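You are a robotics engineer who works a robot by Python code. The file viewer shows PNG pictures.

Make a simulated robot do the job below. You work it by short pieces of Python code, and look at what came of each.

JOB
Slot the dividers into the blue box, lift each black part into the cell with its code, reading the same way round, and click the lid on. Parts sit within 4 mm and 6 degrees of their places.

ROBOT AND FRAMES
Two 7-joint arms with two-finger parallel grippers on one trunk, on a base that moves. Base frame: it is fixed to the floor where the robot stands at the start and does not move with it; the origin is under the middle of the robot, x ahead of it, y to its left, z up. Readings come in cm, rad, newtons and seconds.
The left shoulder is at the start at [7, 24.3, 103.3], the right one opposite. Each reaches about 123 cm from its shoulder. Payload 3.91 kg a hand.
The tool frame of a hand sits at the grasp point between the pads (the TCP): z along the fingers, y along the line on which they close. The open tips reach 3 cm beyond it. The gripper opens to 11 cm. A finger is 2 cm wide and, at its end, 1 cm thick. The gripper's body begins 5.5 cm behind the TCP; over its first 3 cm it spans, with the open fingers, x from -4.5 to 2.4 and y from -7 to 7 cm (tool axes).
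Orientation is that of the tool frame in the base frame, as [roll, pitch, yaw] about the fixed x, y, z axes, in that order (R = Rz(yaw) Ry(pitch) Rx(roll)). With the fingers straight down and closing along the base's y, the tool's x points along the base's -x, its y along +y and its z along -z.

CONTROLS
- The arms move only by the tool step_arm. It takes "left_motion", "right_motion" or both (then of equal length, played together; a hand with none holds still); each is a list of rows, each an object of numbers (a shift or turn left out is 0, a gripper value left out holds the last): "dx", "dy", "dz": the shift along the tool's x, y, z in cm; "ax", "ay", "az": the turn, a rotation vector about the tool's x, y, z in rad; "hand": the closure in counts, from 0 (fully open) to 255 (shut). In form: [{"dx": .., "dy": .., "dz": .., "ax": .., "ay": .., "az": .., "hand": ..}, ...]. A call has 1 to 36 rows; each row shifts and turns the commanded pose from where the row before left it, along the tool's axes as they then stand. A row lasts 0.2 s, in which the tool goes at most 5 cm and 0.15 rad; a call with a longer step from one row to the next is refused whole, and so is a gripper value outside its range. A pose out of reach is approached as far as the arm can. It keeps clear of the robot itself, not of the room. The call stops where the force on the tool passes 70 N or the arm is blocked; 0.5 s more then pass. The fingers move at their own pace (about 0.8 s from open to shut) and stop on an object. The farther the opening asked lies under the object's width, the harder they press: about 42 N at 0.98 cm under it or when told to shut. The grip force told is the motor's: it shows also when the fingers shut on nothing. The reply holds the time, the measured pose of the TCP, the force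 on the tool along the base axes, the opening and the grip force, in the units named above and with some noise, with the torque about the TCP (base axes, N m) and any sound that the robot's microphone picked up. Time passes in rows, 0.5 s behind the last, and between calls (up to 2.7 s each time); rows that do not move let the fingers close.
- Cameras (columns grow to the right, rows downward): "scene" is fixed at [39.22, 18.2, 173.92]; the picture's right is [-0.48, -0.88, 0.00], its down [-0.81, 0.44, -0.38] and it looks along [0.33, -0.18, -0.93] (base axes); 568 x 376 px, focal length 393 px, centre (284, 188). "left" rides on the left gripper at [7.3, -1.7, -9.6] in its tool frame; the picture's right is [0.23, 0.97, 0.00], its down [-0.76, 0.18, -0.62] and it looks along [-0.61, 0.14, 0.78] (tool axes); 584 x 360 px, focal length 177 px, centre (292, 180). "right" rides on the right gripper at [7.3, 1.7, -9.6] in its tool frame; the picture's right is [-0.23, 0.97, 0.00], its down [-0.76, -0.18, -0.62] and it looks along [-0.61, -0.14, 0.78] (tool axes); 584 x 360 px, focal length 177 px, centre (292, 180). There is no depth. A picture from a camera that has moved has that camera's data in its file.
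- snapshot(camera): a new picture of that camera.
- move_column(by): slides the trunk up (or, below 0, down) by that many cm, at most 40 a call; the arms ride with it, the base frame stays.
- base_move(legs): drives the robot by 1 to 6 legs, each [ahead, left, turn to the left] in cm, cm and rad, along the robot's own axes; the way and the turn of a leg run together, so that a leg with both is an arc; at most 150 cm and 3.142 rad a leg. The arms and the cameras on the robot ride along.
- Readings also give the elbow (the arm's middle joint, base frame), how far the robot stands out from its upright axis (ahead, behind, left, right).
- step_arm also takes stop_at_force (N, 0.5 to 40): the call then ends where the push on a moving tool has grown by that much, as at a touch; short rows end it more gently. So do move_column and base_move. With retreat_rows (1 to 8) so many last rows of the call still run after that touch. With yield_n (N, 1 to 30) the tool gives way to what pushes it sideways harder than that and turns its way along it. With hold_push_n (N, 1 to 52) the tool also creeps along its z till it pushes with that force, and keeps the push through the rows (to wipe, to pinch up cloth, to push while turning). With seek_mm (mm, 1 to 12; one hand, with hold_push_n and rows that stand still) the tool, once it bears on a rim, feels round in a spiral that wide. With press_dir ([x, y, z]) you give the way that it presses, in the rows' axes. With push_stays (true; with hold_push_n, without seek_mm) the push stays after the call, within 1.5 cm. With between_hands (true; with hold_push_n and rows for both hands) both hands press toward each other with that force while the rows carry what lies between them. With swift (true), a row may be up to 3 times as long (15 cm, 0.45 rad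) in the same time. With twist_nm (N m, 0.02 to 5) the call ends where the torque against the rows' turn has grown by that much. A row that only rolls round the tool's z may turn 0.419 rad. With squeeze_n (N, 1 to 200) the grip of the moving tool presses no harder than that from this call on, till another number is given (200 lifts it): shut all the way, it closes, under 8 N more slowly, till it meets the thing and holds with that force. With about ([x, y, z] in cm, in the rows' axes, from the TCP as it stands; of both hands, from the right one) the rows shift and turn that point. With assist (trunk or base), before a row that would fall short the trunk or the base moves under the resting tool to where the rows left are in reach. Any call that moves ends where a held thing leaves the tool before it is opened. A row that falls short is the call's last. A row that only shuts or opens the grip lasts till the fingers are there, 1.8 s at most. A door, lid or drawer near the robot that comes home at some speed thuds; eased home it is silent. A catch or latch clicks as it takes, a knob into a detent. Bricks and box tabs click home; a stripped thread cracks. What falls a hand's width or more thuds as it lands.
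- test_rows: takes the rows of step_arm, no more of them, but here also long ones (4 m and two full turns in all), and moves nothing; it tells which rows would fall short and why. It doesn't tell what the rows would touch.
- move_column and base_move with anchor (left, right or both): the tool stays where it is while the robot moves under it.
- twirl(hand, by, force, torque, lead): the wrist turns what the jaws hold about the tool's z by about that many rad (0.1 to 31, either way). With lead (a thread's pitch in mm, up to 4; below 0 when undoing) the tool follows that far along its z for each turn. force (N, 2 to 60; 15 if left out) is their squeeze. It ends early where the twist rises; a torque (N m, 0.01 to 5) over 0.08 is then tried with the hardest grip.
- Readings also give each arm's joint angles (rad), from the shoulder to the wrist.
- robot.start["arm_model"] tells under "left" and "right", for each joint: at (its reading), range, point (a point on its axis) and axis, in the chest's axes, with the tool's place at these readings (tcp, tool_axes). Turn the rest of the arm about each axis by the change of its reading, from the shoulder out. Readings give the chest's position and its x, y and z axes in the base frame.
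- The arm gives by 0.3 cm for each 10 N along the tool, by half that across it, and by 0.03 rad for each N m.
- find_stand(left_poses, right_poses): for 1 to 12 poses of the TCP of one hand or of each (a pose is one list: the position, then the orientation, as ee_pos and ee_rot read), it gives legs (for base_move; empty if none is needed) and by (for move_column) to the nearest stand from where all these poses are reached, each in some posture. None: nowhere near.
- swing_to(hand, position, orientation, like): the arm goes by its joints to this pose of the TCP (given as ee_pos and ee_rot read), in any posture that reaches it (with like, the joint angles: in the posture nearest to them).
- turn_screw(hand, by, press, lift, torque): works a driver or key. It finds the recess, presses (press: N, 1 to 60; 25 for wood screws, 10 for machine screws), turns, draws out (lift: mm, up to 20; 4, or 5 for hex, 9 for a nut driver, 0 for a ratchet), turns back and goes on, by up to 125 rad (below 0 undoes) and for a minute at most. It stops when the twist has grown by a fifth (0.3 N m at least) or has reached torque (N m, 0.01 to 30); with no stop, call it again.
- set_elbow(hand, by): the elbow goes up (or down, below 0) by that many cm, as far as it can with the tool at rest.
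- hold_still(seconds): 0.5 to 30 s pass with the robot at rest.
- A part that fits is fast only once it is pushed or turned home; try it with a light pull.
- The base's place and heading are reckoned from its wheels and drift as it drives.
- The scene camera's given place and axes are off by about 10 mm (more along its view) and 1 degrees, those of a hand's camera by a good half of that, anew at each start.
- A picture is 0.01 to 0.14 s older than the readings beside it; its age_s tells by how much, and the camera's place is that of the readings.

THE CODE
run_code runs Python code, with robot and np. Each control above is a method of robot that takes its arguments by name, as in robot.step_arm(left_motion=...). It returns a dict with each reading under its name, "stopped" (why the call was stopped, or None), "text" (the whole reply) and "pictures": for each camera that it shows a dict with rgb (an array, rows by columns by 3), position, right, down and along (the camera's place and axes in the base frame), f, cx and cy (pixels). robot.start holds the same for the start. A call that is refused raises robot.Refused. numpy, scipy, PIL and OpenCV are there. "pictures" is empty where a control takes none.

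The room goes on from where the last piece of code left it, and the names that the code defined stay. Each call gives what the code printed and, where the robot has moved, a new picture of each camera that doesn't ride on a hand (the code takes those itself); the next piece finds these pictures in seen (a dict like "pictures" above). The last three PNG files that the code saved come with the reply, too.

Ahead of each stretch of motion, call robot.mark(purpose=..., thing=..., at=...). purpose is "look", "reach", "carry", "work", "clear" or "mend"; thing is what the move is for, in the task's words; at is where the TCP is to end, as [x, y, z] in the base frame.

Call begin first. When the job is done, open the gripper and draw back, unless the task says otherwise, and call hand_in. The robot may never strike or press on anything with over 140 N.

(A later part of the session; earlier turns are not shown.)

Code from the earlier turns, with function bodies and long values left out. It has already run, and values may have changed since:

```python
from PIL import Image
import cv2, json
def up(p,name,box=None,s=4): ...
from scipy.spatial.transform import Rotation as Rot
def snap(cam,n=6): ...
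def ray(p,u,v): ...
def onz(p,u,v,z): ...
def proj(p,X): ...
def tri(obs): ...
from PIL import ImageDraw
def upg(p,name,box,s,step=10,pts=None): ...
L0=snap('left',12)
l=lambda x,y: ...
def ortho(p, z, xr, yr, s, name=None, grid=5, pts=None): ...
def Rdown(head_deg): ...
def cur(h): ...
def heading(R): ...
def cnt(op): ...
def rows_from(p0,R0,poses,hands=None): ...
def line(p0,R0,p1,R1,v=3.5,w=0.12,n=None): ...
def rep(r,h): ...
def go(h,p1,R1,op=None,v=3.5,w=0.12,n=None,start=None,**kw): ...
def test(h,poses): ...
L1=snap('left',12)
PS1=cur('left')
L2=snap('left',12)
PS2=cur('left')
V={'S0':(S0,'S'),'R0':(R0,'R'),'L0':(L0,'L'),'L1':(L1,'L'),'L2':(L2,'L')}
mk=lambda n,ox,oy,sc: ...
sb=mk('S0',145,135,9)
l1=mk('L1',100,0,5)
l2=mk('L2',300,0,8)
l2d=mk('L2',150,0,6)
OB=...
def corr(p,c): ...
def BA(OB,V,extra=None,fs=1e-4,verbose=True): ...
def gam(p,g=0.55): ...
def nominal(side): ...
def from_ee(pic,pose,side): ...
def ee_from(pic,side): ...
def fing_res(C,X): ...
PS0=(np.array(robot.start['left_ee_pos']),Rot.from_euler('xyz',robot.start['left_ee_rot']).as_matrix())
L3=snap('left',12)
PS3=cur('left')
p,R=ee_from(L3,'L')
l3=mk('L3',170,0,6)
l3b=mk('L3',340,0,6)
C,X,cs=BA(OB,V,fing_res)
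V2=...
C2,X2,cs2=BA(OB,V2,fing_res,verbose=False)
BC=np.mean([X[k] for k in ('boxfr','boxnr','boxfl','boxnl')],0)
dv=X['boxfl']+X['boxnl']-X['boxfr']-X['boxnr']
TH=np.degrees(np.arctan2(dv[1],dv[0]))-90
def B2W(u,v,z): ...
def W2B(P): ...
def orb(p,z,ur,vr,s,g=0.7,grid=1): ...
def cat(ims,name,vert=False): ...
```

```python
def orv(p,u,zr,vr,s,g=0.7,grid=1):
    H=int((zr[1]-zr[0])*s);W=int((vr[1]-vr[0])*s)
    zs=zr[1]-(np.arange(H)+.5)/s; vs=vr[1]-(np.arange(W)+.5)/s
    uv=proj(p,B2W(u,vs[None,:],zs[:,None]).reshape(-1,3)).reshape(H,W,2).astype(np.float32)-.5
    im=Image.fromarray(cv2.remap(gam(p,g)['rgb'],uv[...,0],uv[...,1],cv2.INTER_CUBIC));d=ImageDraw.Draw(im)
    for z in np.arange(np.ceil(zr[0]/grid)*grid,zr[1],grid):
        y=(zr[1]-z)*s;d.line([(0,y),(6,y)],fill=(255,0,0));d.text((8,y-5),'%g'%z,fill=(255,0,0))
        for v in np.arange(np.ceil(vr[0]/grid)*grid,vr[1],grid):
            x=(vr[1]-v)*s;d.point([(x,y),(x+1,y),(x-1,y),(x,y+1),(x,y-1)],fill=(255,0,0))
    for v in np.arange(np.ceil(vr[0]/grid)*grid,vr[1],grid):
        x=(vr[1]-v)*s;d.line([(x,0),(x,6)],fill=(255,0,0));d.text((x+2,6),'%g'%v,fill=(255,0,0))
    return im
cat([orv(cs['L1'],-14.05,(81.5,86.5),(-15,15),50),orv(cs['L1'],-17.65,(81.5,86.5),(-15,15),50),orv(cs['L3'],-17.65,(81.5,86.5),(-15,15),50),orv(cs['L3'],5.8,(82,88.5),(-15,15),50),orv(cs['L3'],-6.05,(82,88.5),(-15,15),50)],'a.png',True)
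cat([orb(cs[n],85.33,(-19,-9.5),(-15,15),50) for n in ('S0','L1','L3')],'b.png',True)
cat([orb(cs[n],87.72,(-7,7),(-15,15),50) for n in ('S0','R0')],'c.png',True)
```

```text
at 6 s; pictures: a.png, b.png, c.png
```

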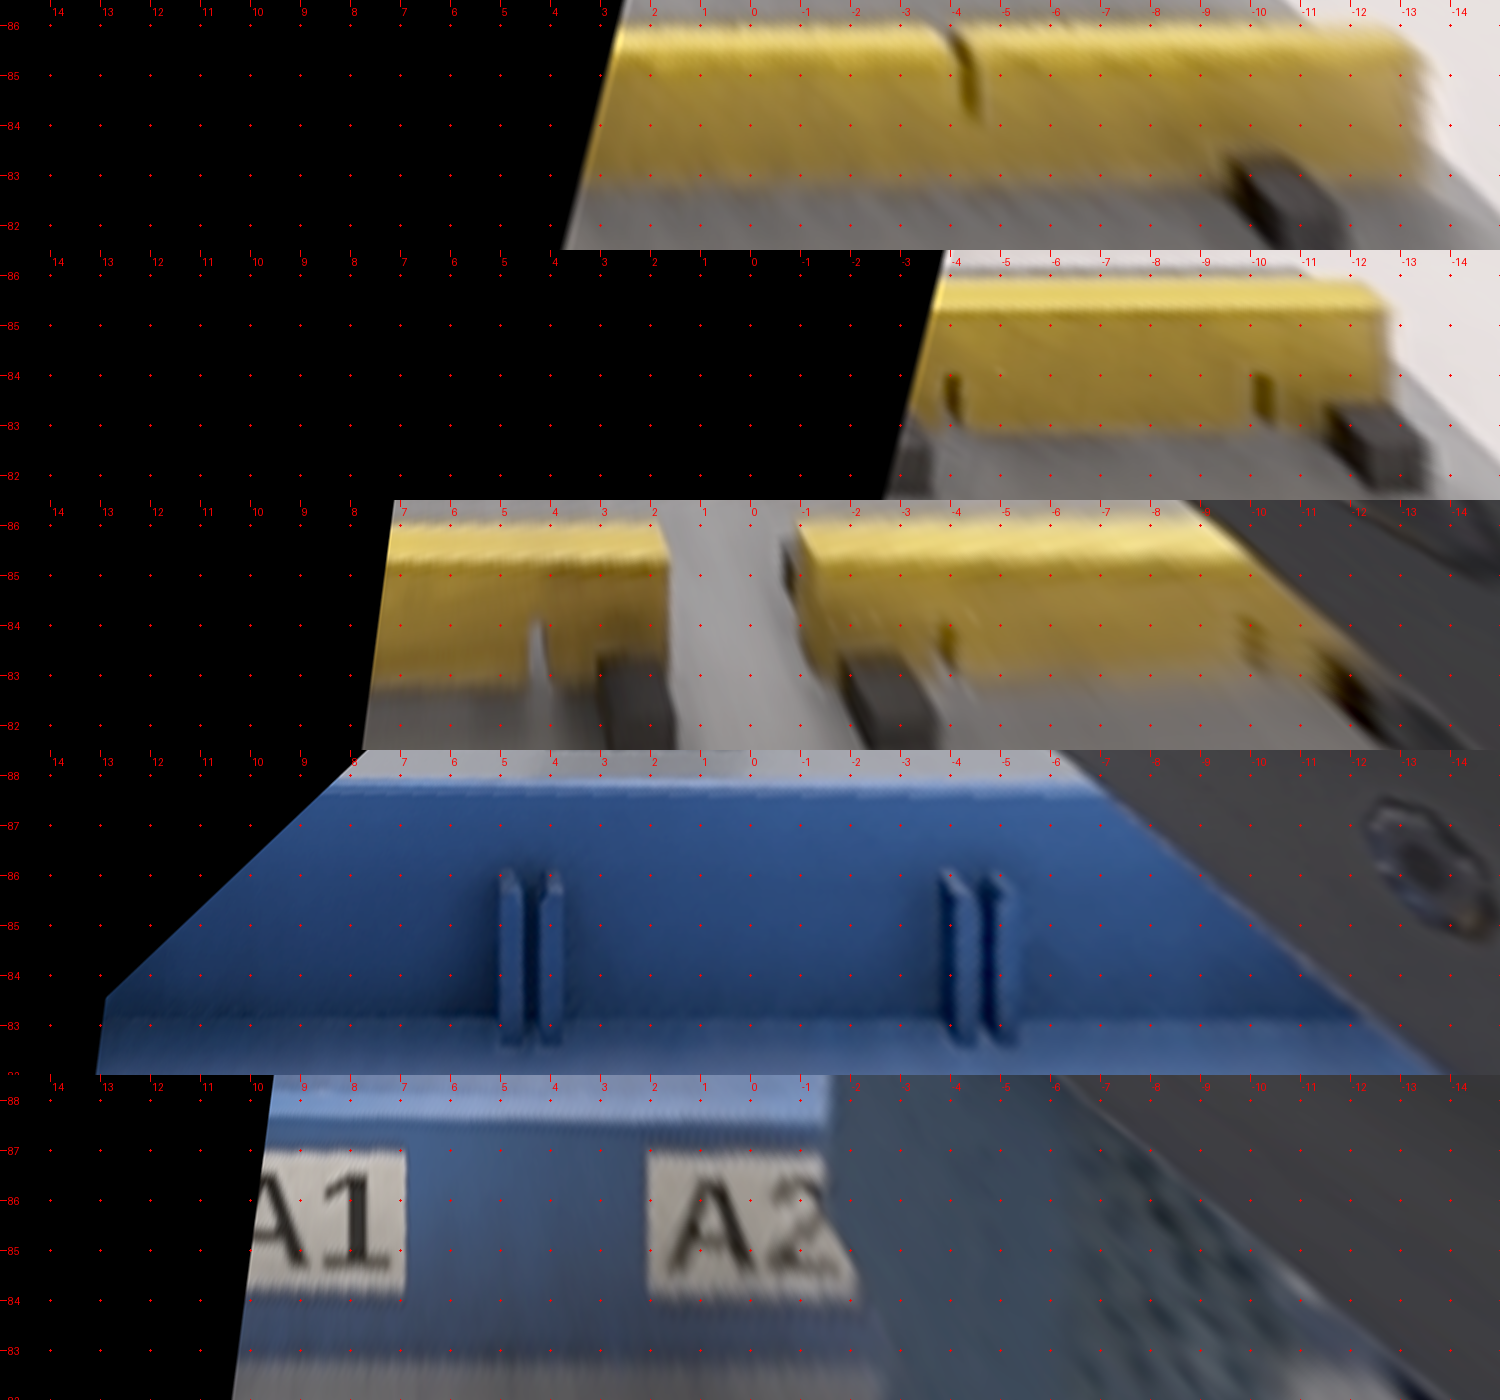

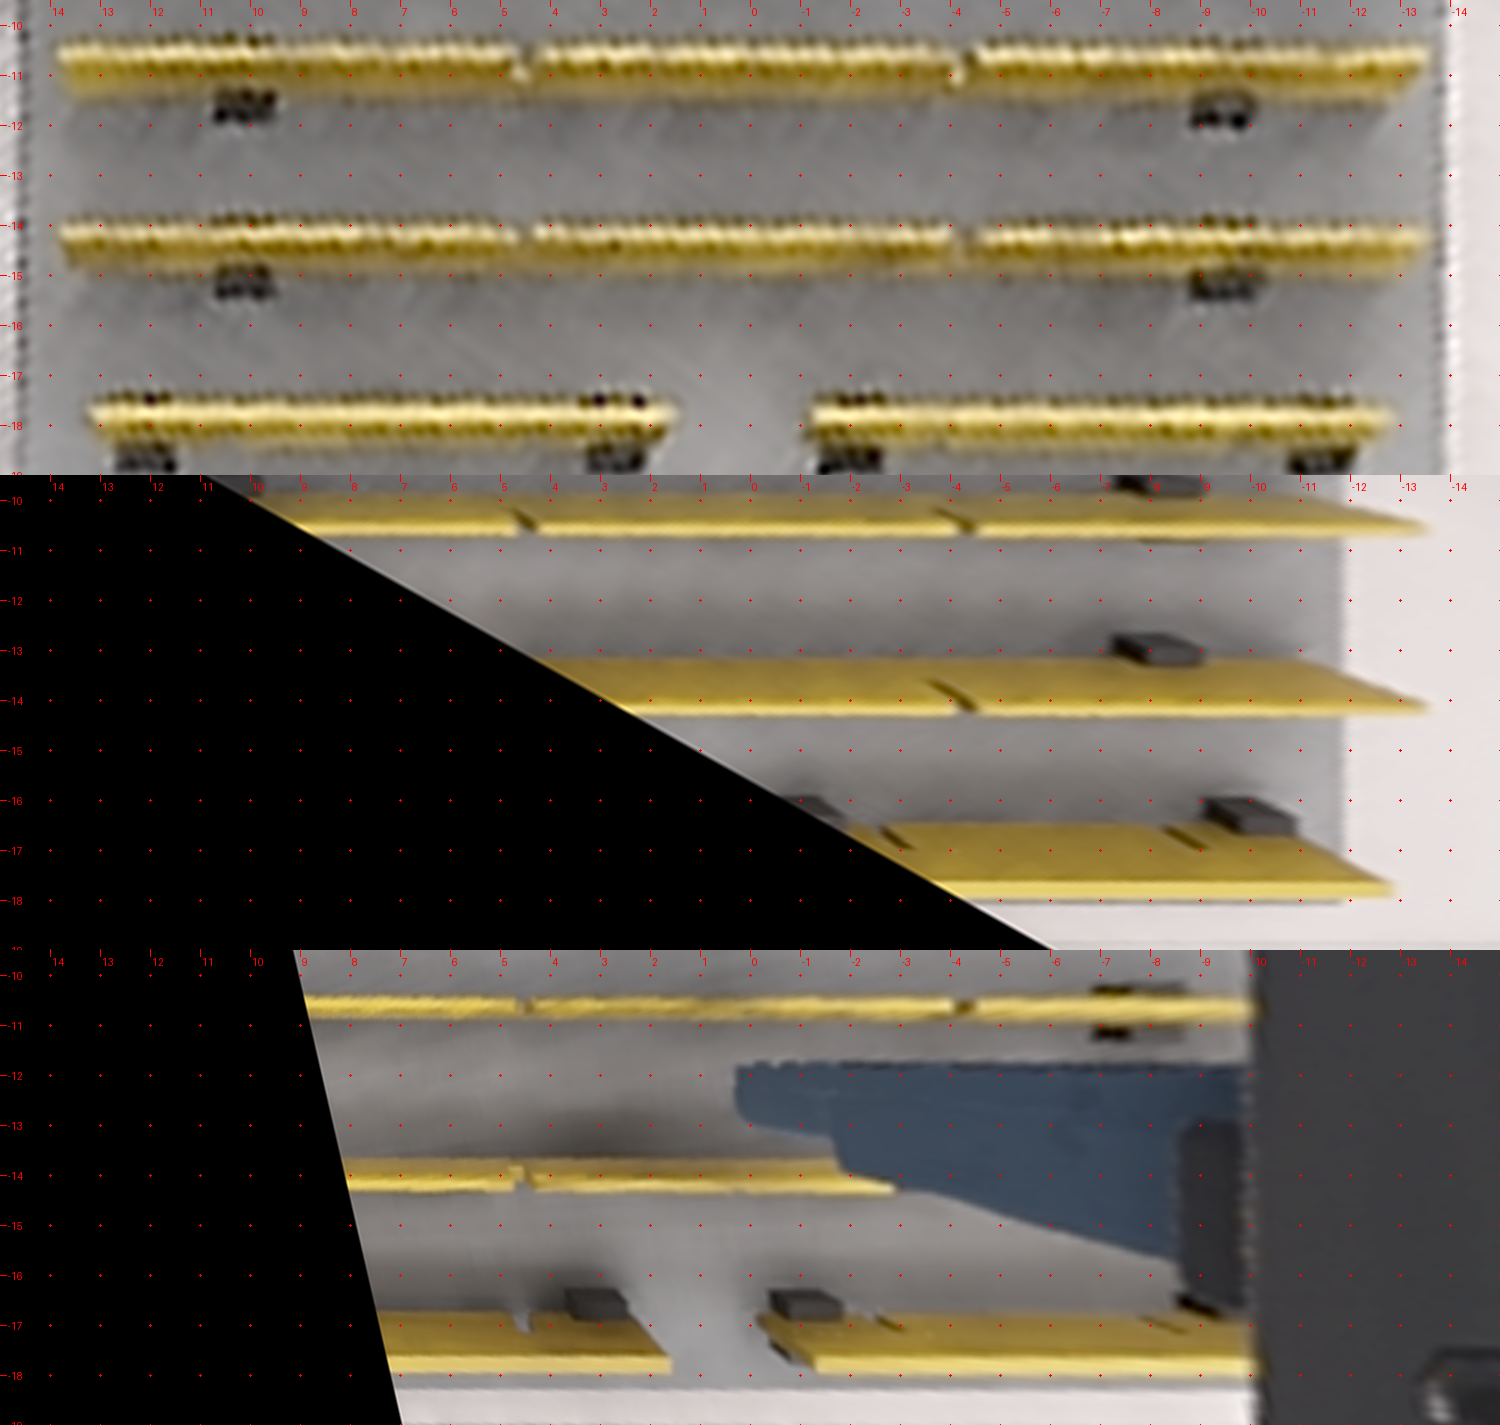

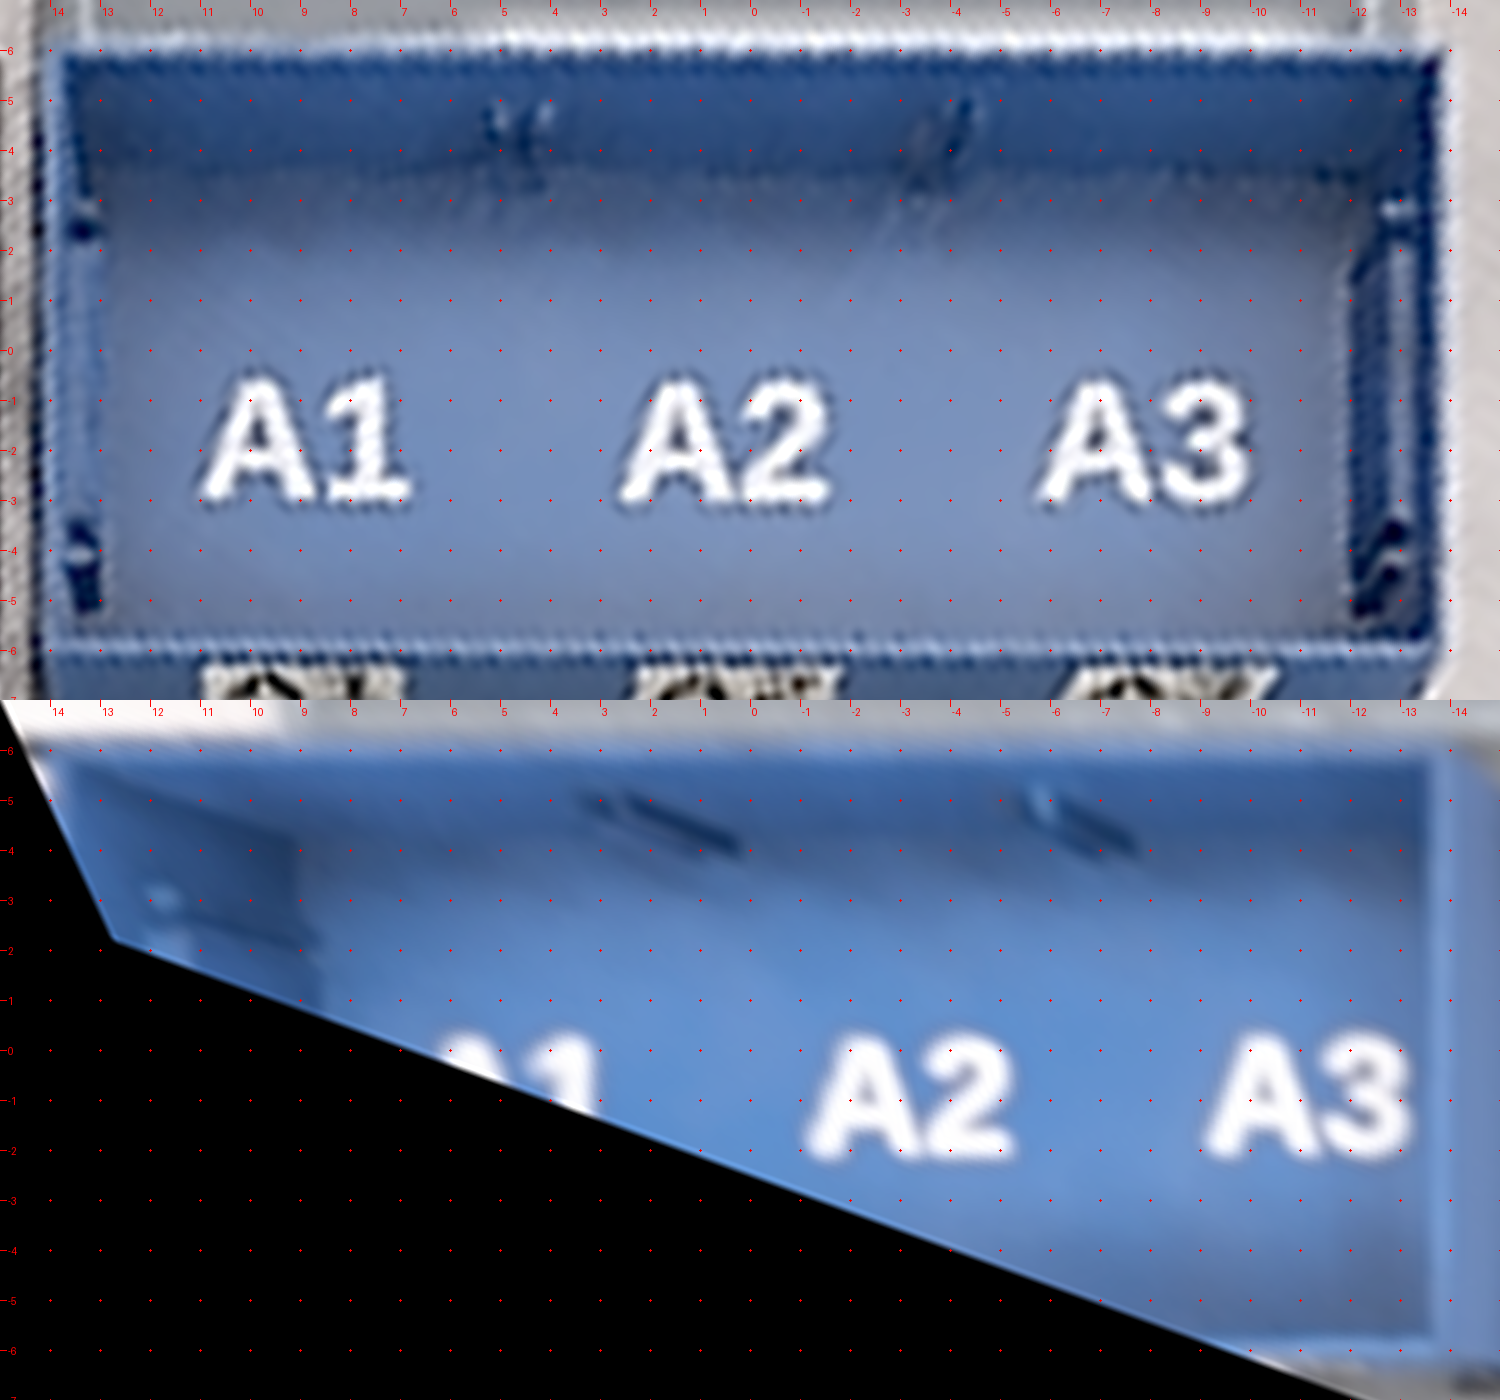

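```python
def show(h):
    p,R=cur(h);a=np.radians(TH);Rb=Rot.from_euler('z',-a).as_matrix()@R
    print('  box frame',W2B(p).round(2),'head %.2f'%heading(Rb),'z',Rb[:,2].round(4))
def look(h='left',n=8):
    side=h[0].upper();pic=snap(h,n);p,R=ee_from(pic,side);Rb=Rot.from_euler('z',-np.radians(TH)).as_matrix()@R
    print('  cam-implied',W2B(p).round(2),'head %.2f'%heading(Rb),'z',Rb[:,2].round(4))
    q=corr(pic,C[side]);q['raw']=pic;q['pose']=cur(h);return q
r=go('left',B2W(-10.62,0.15,86.65),Rdown(TH+90),op=1.5,v=1.5);show('left')
L4=look();upg(gam(L4,.7),'l.png',(100,0,584,240),3,20)
cat([orb(L4,85.33,(-19,-6),(-9,9),80)],'a.png')
```

```text
left t 7.5 pos [64.37 12.46 86.76] head 97.23 z [ 0.0016  0.0002 -1.    ] F [-0.1, -0.2, 0.5] T [0.02, 0.01, -0.01] open 1.44 grip 0.0 stopped None
{"left joints allow a turn about the tool's z of": [2.793, -3.142]}
  box frame [-10.85  -0.13  86.76] head 89.73 z [ 0.0016 -0.     -1.    ]
  cam-implied [-10.7  -0.1  86.6] head 89.67 z [ 0.0029  0.0002 -1.    ]
at 7 s; pictures: scene, l.png, a.png
```

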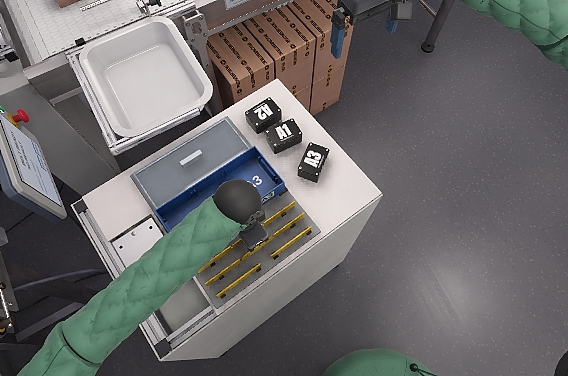

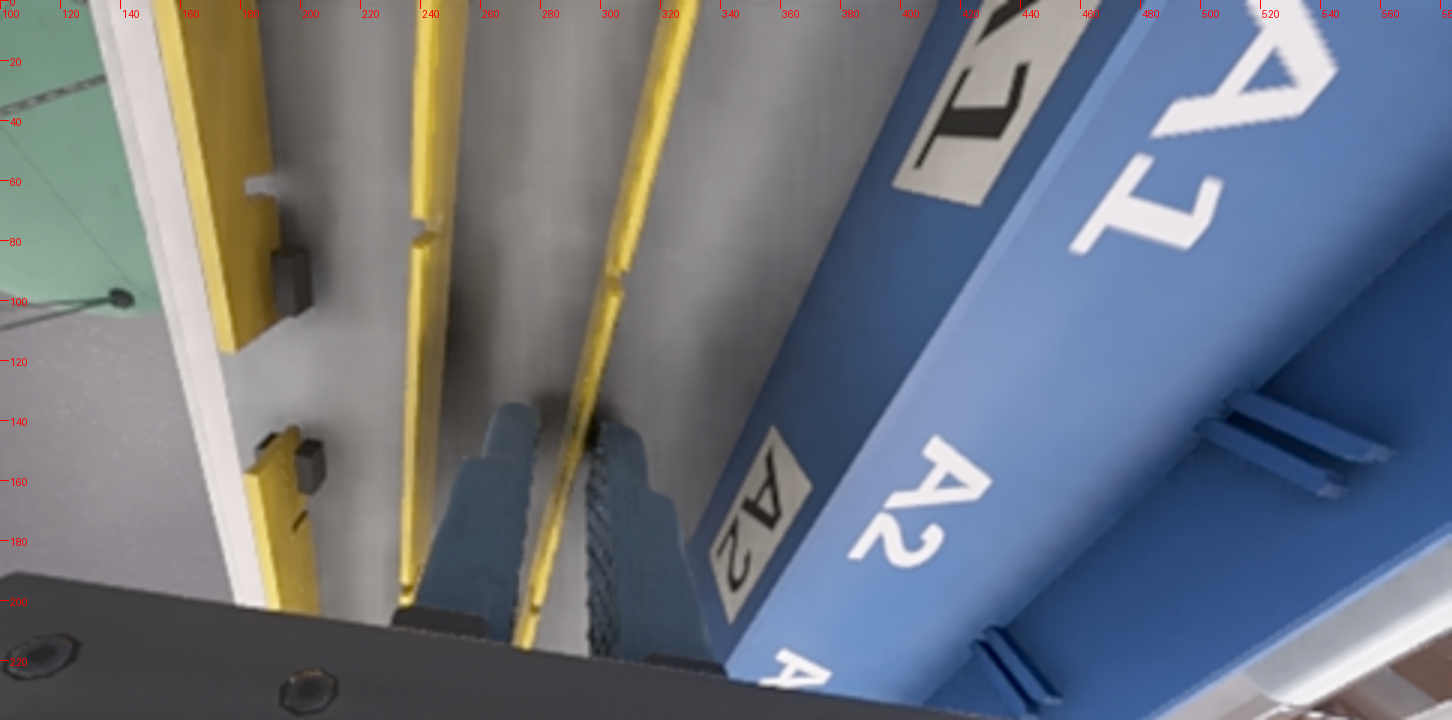

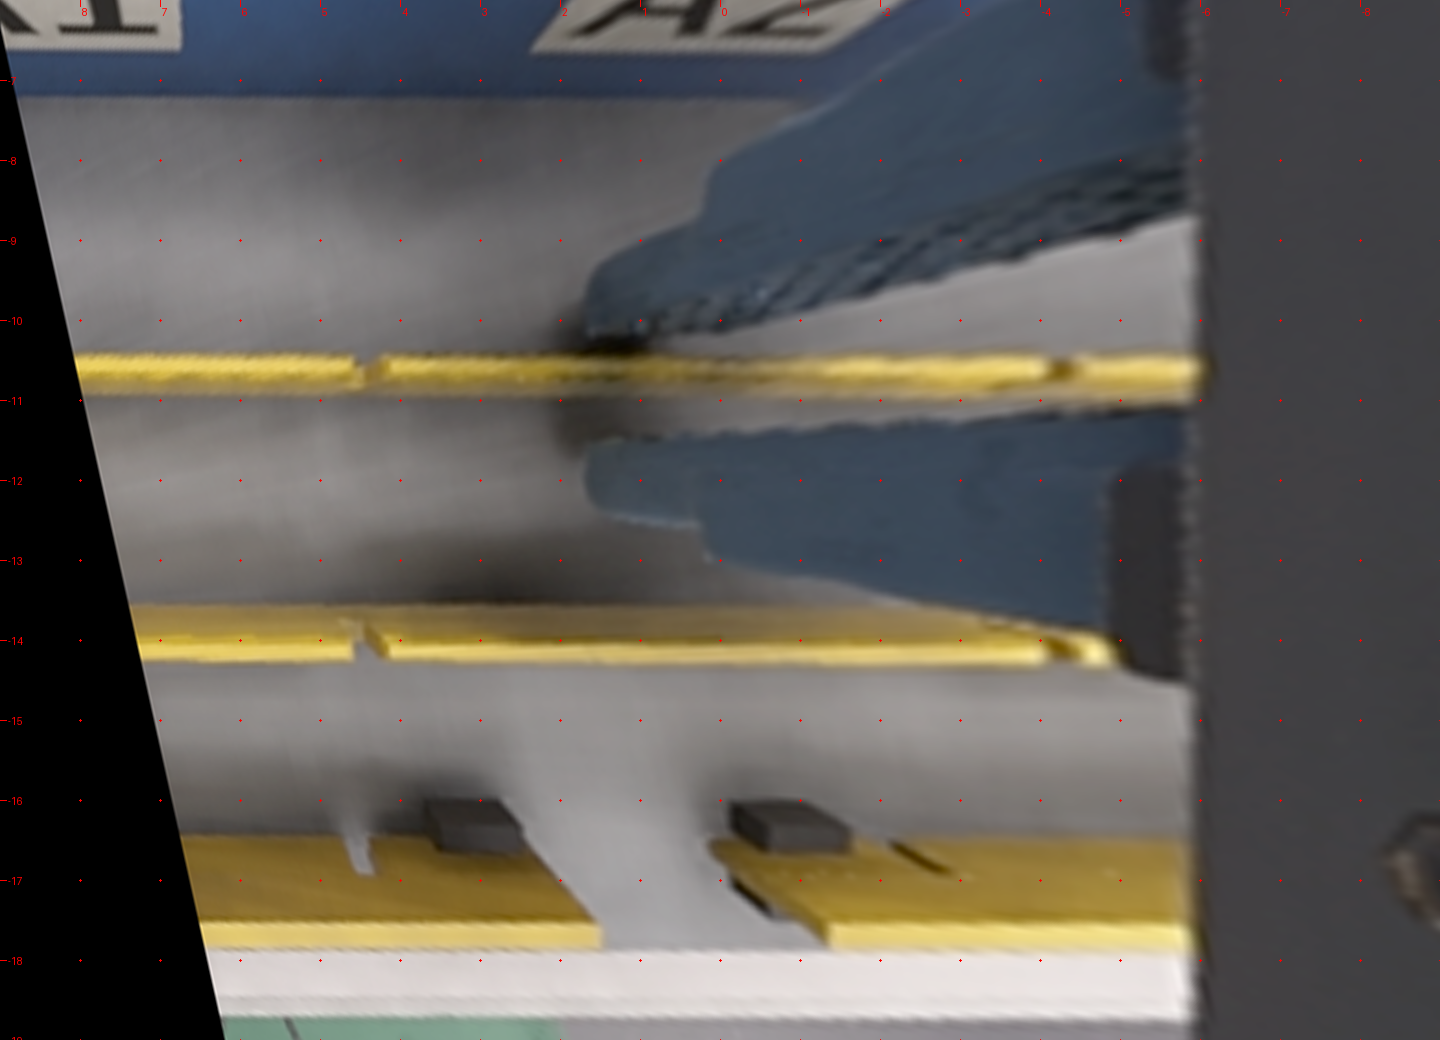

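```python
CMD={'left':ee_from(L4['raw'],'L'),'right':cur('right')}
RB=Rot.from_euler('z',np.radians(TH)).as_matrix()
def run(h,poses,hands=None,still=0,**kw):
    p0,R0=CMD[h]; rows=rows_from(p0,R0,poses,hands)+[dict(dx=0.)]*still
    r=robot.step_arm(**{h+'_motion':rows},**kw); rep(r,h)
    CMD[h]=poses[-1]
    if r['stopped'] or any(k in kw for k in ('hold_push_n','yield_n')): CMD[h]=cur(h)
    print('  cmd',W2B(CMD[h][0]).round(2),'head %.2f'%(heading(RB.T@CMD[h][1])),(RB.T@CMD[h][1])[:,2].round(4));show(h)
    return r
p,R=CMD['left'];p1=p+RB@[0.15,0.18,0];R1=Rdown(TH+90)
r=run('left',[(p1,R1)]*5,[None,255,255,255,255],still=3)
L5=look();cat([orb(L5,85.33,(-19,-6),(-9,9),80)],'a.png')
```

```text
left t 9.3 pos [64.58 12.75 86.63] head 97.63 z [ 0.0006  0.0001 -1.    ] F [0.1, 1.6, -0.9] T [-0.02, -0.01, -0.06] open 0.19 grip 41.9 stopped None
{'left_mean force': [-0.01, 0.02, 0.35], 'right_mean force': [0.04, 0.19, -0.05], "left joints allow a turn about the tool's z of": [2.793, -3.142]}
  cmd [-10.55   0.08  86.6 ] head 90.00 [ 0.  0. -1.]
  box frame [-10.6    0.13  86.63] head 90.13 z [ 0.0006  0.     -1.    ]
  cam-implied [-10.6    0.2   86.66] head 90.12 z [ 0.0014 -0.0007 -1.    ]
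at 9 s; pictures: scene, a.png
```

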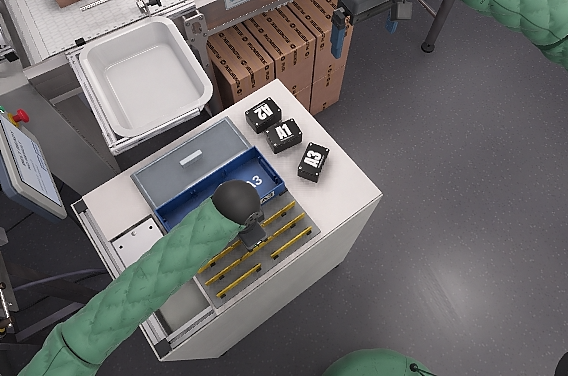

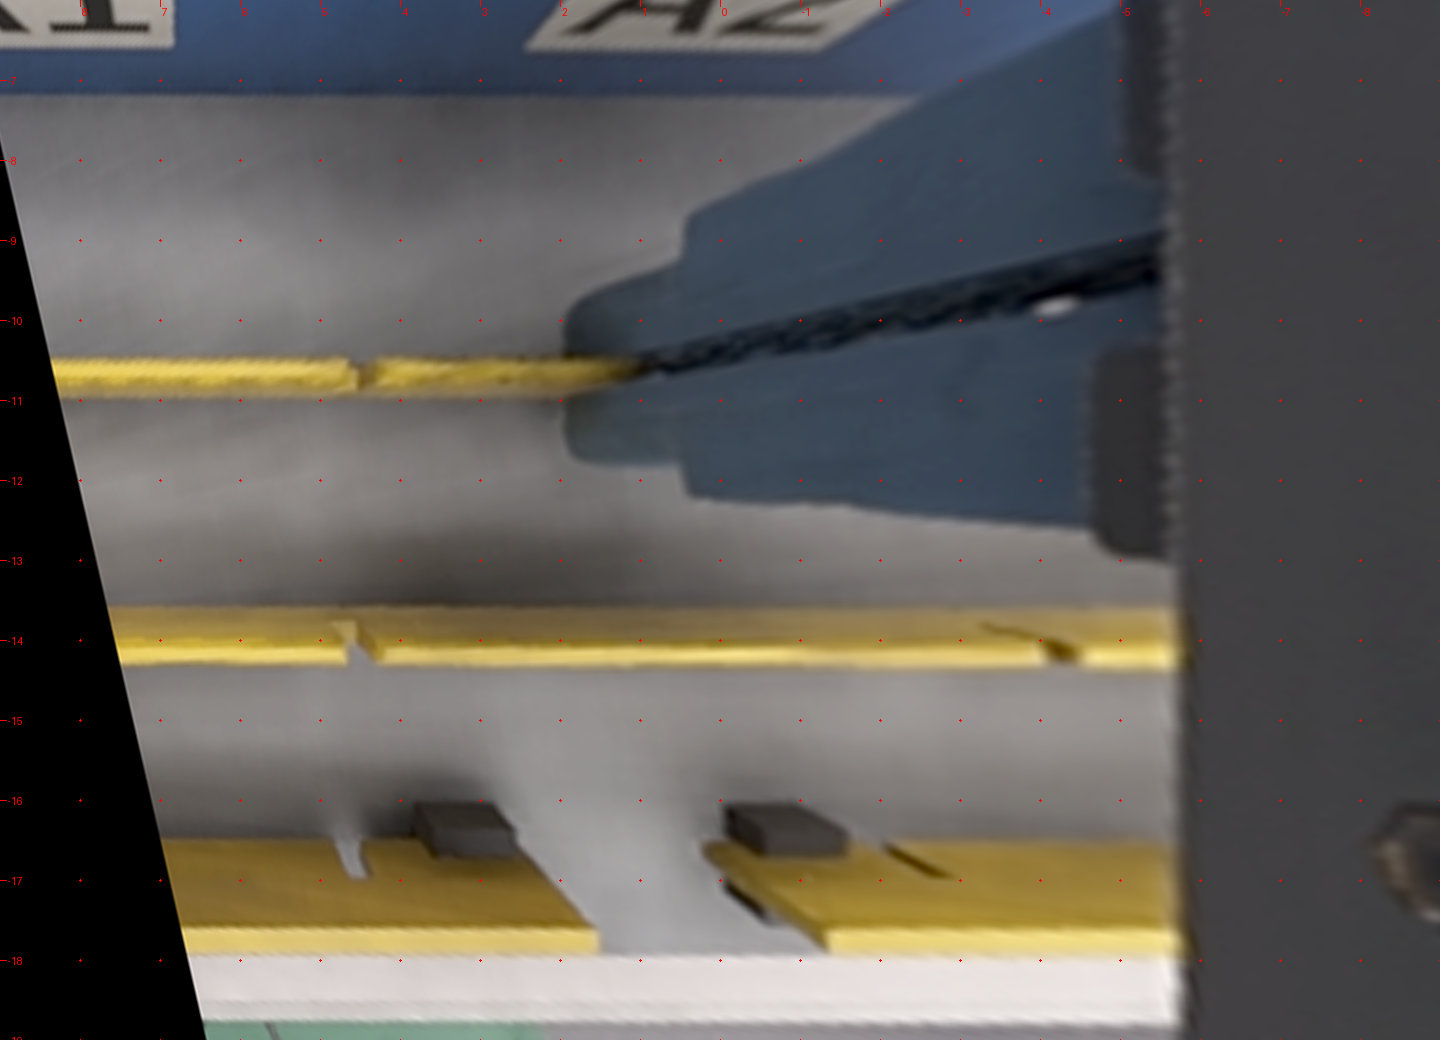

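```python
from scipy.spatial.transform import Slerp
from scipy.ndimage import gaussian_filter1d
def path(h,wps,v=3.0,w=0.12,rad=1.0):
    P=[CMD[h][0]]+[np.array(p,float) for p,_ in wps];Rs=[CMD[h][1]]+[R for _,R in wps]
    d=[max(np.linalg.norm(P[i+1]-P[i])/v,np.linalg.norm(Rot.from_matrix(Rs[i].T@Rs[i+1]).as_rotvec())/w,1e-3) for i in range(len(wps))]
    T=np.r_[0,np.cumsum(d)];N=2000;t=np.linspace(0,T[-1],N)
    Q=np.stack([np.interp(t,T,[p[k] for p in P]) for k in range(3)],1)
    sg=min(rad/v/T[-1]*N,N/8);m=int(4*sg)+1
    Qe=np.r_[2*Q[0]-Q[m:0:-1],Q,2*Q[-1]-Q[-2:-m-2:-1]];Q=gaussian_filter1d(Qe,sg,axis=0)[m:m+N]
    n=max(2,int(np.ceil(1.22*T[-1])));k=np.arange(1,n+1)/n;e=np.clip(0.56*k+0.44*(3*k**2-2*k**3),0,1)
    sl=Slerp(T,Rot.from_matrix(Rs))
    return [(np.array([np.interp(x*T[-1],t,Q[:,j]) for j in range(3)]),sl(x*T[-1]).as_matrix()) for x in e]
RL=Rdown(TH+90)
robot.mark(purpose='carry',thing='long divider',at=[float(x) for x in B2W(3.15,0.05,87.0)])
ps=path('left',[(B2W(-10.55,0.08,93.2),RL),(B2W(1.5,0.03,93.2),RL),(B2W(3.17,0.0,92.2),RL)],v=2.5)
print([W2B(p).round(1).tolist() for p,_ in ps])
r=run('left',ps,still=3)
L6=look();S6=corr(snap('scene'),C['S']);R6=corr(snap('right'),C['R'])
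upg(gam(L6,.7),'l.png',(0,0,584,240),2.6,20)
cat([orb(L6,87.72,(-7,7),(-9,9),50),orb(L6,86.0,(-7,7),(-9,9),50)],'a.png')
upg(R6,'r.png',(370,0,584,140),6,20)
```

```text
[[-10.5, 0.1, 87.9], [-10.5, 0.1, 89.5], [-10.5, 0.1, 91.4], [-10.0, 0.1, 92.9], [-8.0, 0.1, 93.2], [-5.7, 0.1, 93.2], [-3.5, 0.1, 93.2], [-1.4, 0.0, 93.2], [0.5, 0.0, 93.2], [2.1, 0.0, 92.8], [3.2, -0.0, 92.2]]
left t 12.2 pos [78.05 14.58 92.29] head 97.63 z [ 0.0006  0.0001 -1.    ] F [0.0, -0.3, -0.3] T [0.01, 0.02, -0.03] open 0.19 grip 42.1 stopped None
{'left_mean force': [0.63, -0.09, -0.25], 'right_mean force': [0.05, -0.01, -0.03], "left joints allow a turn about the tool's z of": [2.618, -3.316]}
  cmd [ 3.17 -0.   92.2 ] head 90.00 [ 0.  0. -1.]
  box frame [ 2.99  0.19 92.29] head 90.13 z [ 0.0006  0.     -1.    ]
  cam-implied [ 2.91  0.27 92.24] head 90.17 z [ 0.0029 -0.0001 -1.    ]
at 12 s; pictures: scene, l.png, a.png, r.png
```

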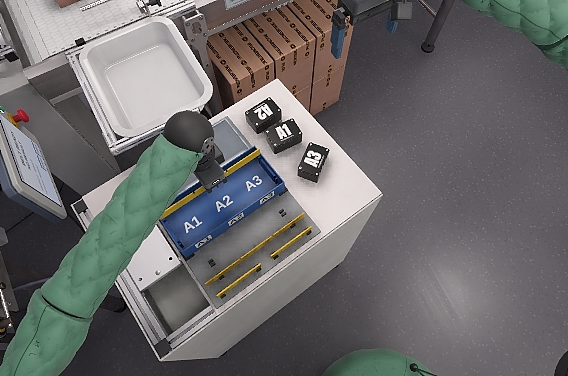

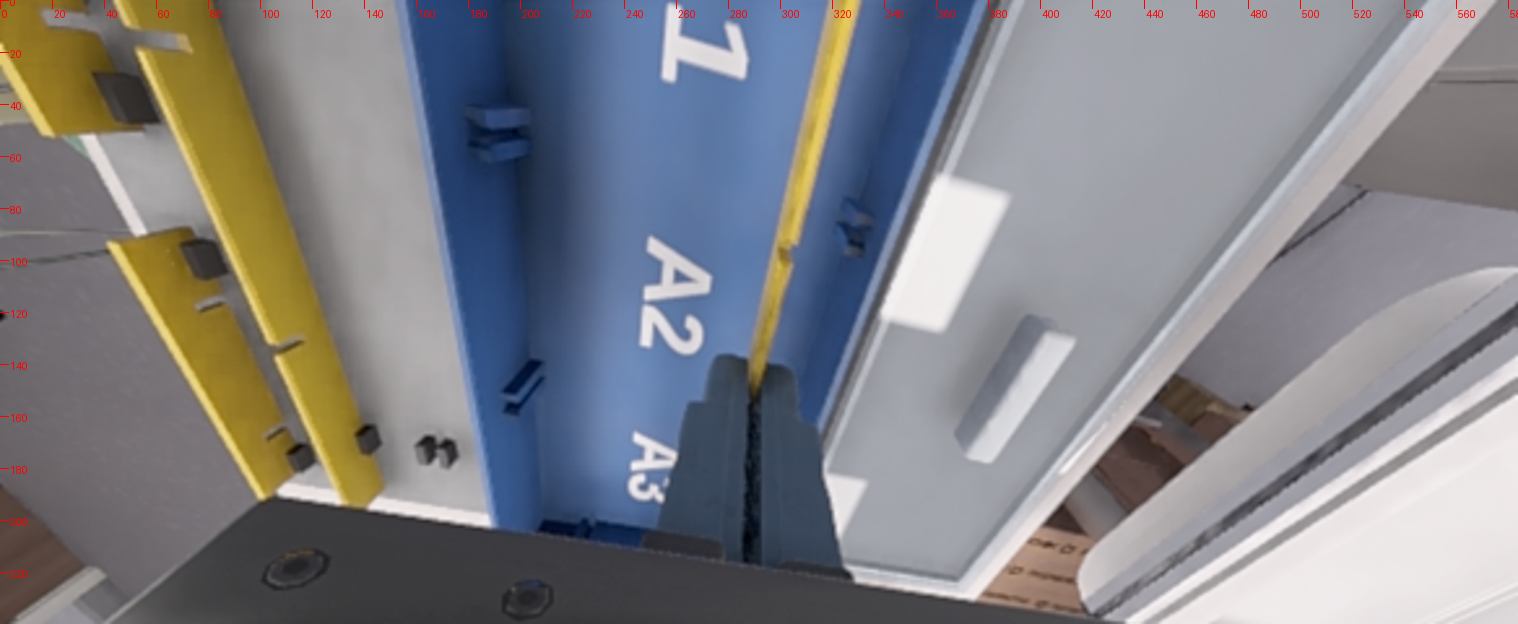

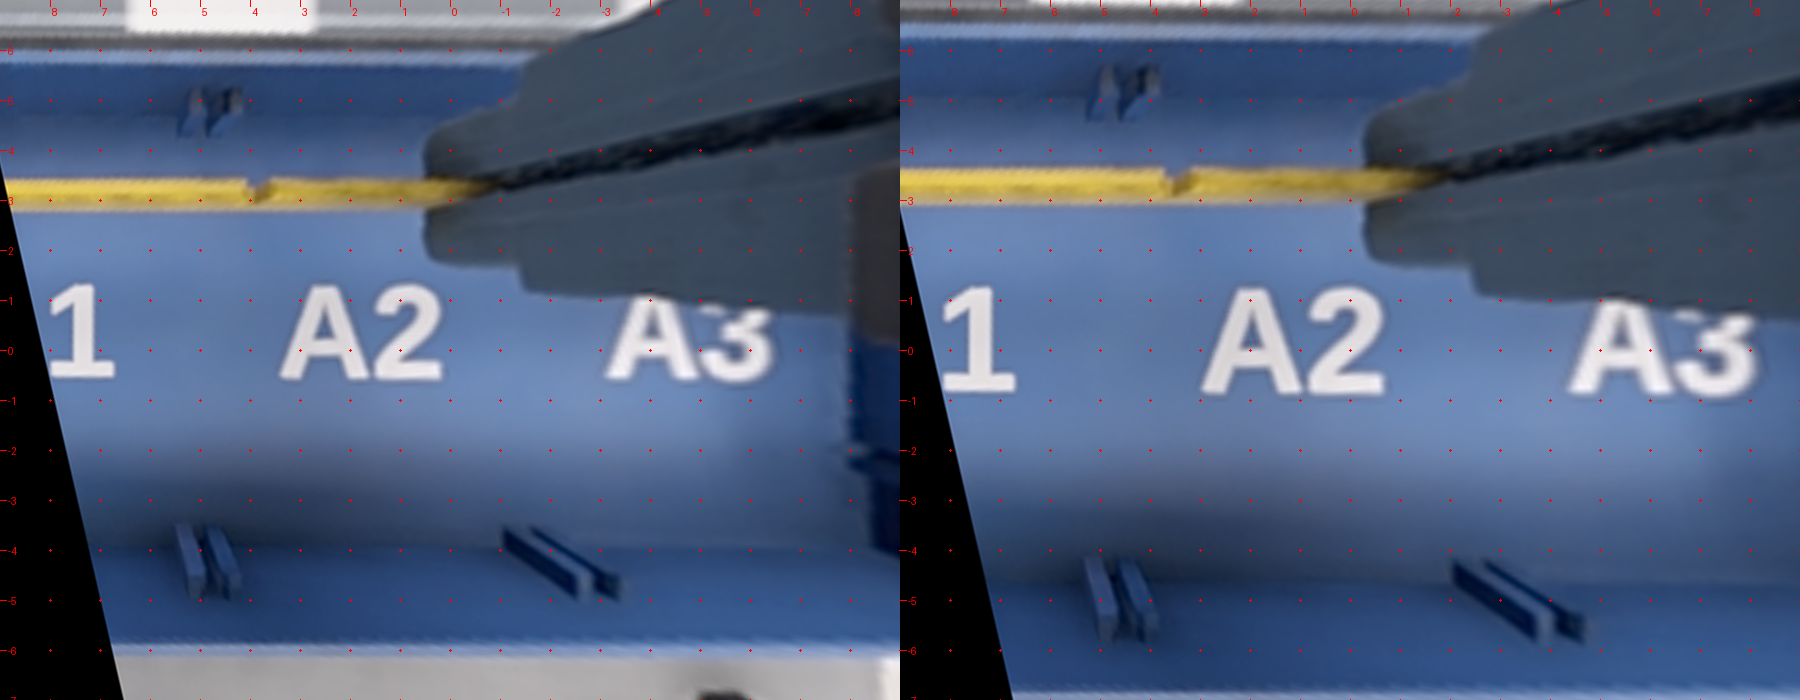

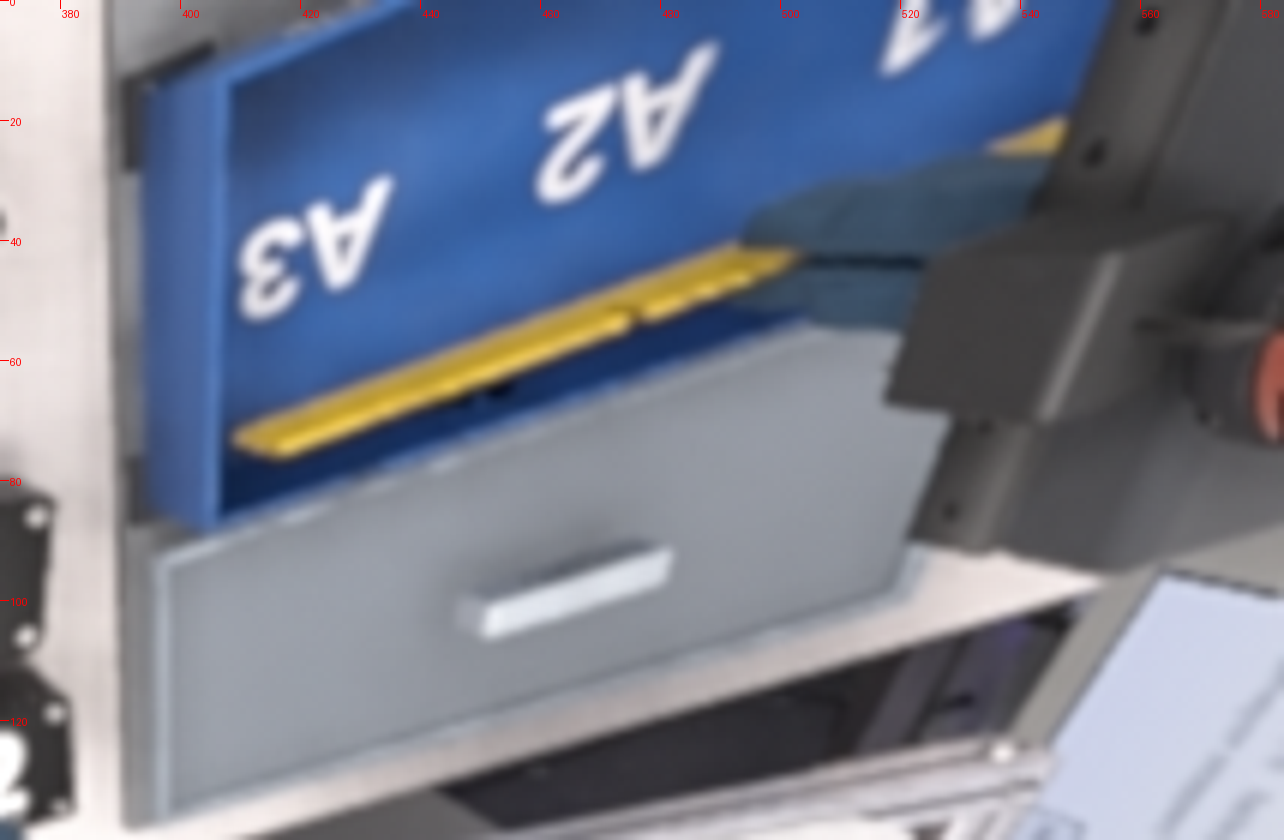

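```python
def samp(p,P):
    uv=proj(p,P.reshape(-1,3)).reshape(P.shape[:-1]+(2,)).astype(np.float32)-.5
    return cv2.remap(p['rgb'].astype(np.float32),uv[...,0],uv[...,1],cv2.INTER_CUBIC)
def edge(p,axis,c0,z,rng,sign,wgt=(1,1,1),hw=0.3,nseg=10):
    # edge at coordinate c0 on 'u' or 'v' axis, running over rng along the other; sign=+1: brighter toward larger coord
    c=c0+np.arange(-hw-.15,hw+.15,0.01);t=np.linspace(rng[0],rng[1],nseg*20)
    P=B2W(c[:,None],t[None,:],z) if axis=='u' else B2W(t[None,:],c[:,None],z)
    I=(samp(p,P)@np.array(wgt,float)).reshape(len(c),nseg,20).mean(2);tm=t.reshape(nseg,20).mean(1)
    g=sign*gaussian_filter1d(I,3,axis=0,order=1);g[:15]=-1e9;g[-15:]=-1e9
    e=c[g.argmax(0)];a=np.polyfit(tm,e,1);rs=e-np.polyval(a,tm)
    ok=np.abs(rs)<max(0.03,2*rs.std());a=np.polyfit(tm[ok],e[ok],1)
    return round(a[1],3),round(np.degrees(a[0]),2),round((e-np.polyval(a,tm))[ok].std(),3)
YW=(1,1,-2)
def meas_long(p,uc):
    tcp=W2B(ee_from(p['raw'],'L')[0]);zt=tcp[2]-1.33
    print('near rim in',edge(p,'u',-5.8,87.72,(-7,6),-1),'out',edge(p,'u',-6.1,87.72,(-7,6),1,(-1,0,1)))
    print('far rim in',edge(p,'u',5.8,87.72,(-1,8.5),1),'out',edge(p,'u',6.1,87.72,(-1,8.5),-1,(-1,0,1)))
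    print('div far top edge',edge(p,'u',tcp[0]+.15,zt,(1.8+tcp[1],7.8+tcp[1]),-1,YW),'near bottom edge',edge(p,'u',tcp[0]-.15,zt-2.5,(1.5+tcp[1],7.8+tcp[1]),1,YW))
    cat([orb(p,86.0,(4.4,6),(2,7),200,grid=.5),orb(p,zt,(tcp[0]-.6,tcp[0]+.6),(2,7),200,grid=.5),orb(p,86.0,(-6,-4),(2,7),200,grid=.5),orb(p,86.0,(-6,-4),(-7,-2),200,grid=.5)],'a.png',True)
meas_long(L6,3.13)
cat([orv(L6,-5.3,(82.5,87),(-7,7),100,grid=.5),orv(L6,-14.05,(82.5,86),(-7,7),100,grid=.5),orb(L6,83.15,(-2,2),(-7,7),100,grid=.5)],'b.png',True)
```

```text
near rim in (np.float64(-5.899), np.float64(0.1), np.float64(0.005)) out (np.float64(-6.135), np.float64(0.14), np.float64(0.004))
far rim in (np.float64(5.705), np.float64(0.24), np.float64(0.004)) out (np.float64(5.975), np.float64(0.2), np.float64(0.003))
div far top edge (np.float64(3.003), np.float64(0.06), np.float64(0.008)) near bottom edge (np.float64(2.771), np.float64(-0.31), np.float64(0.003))
at 12 s; pictures: a.png, b.png
```

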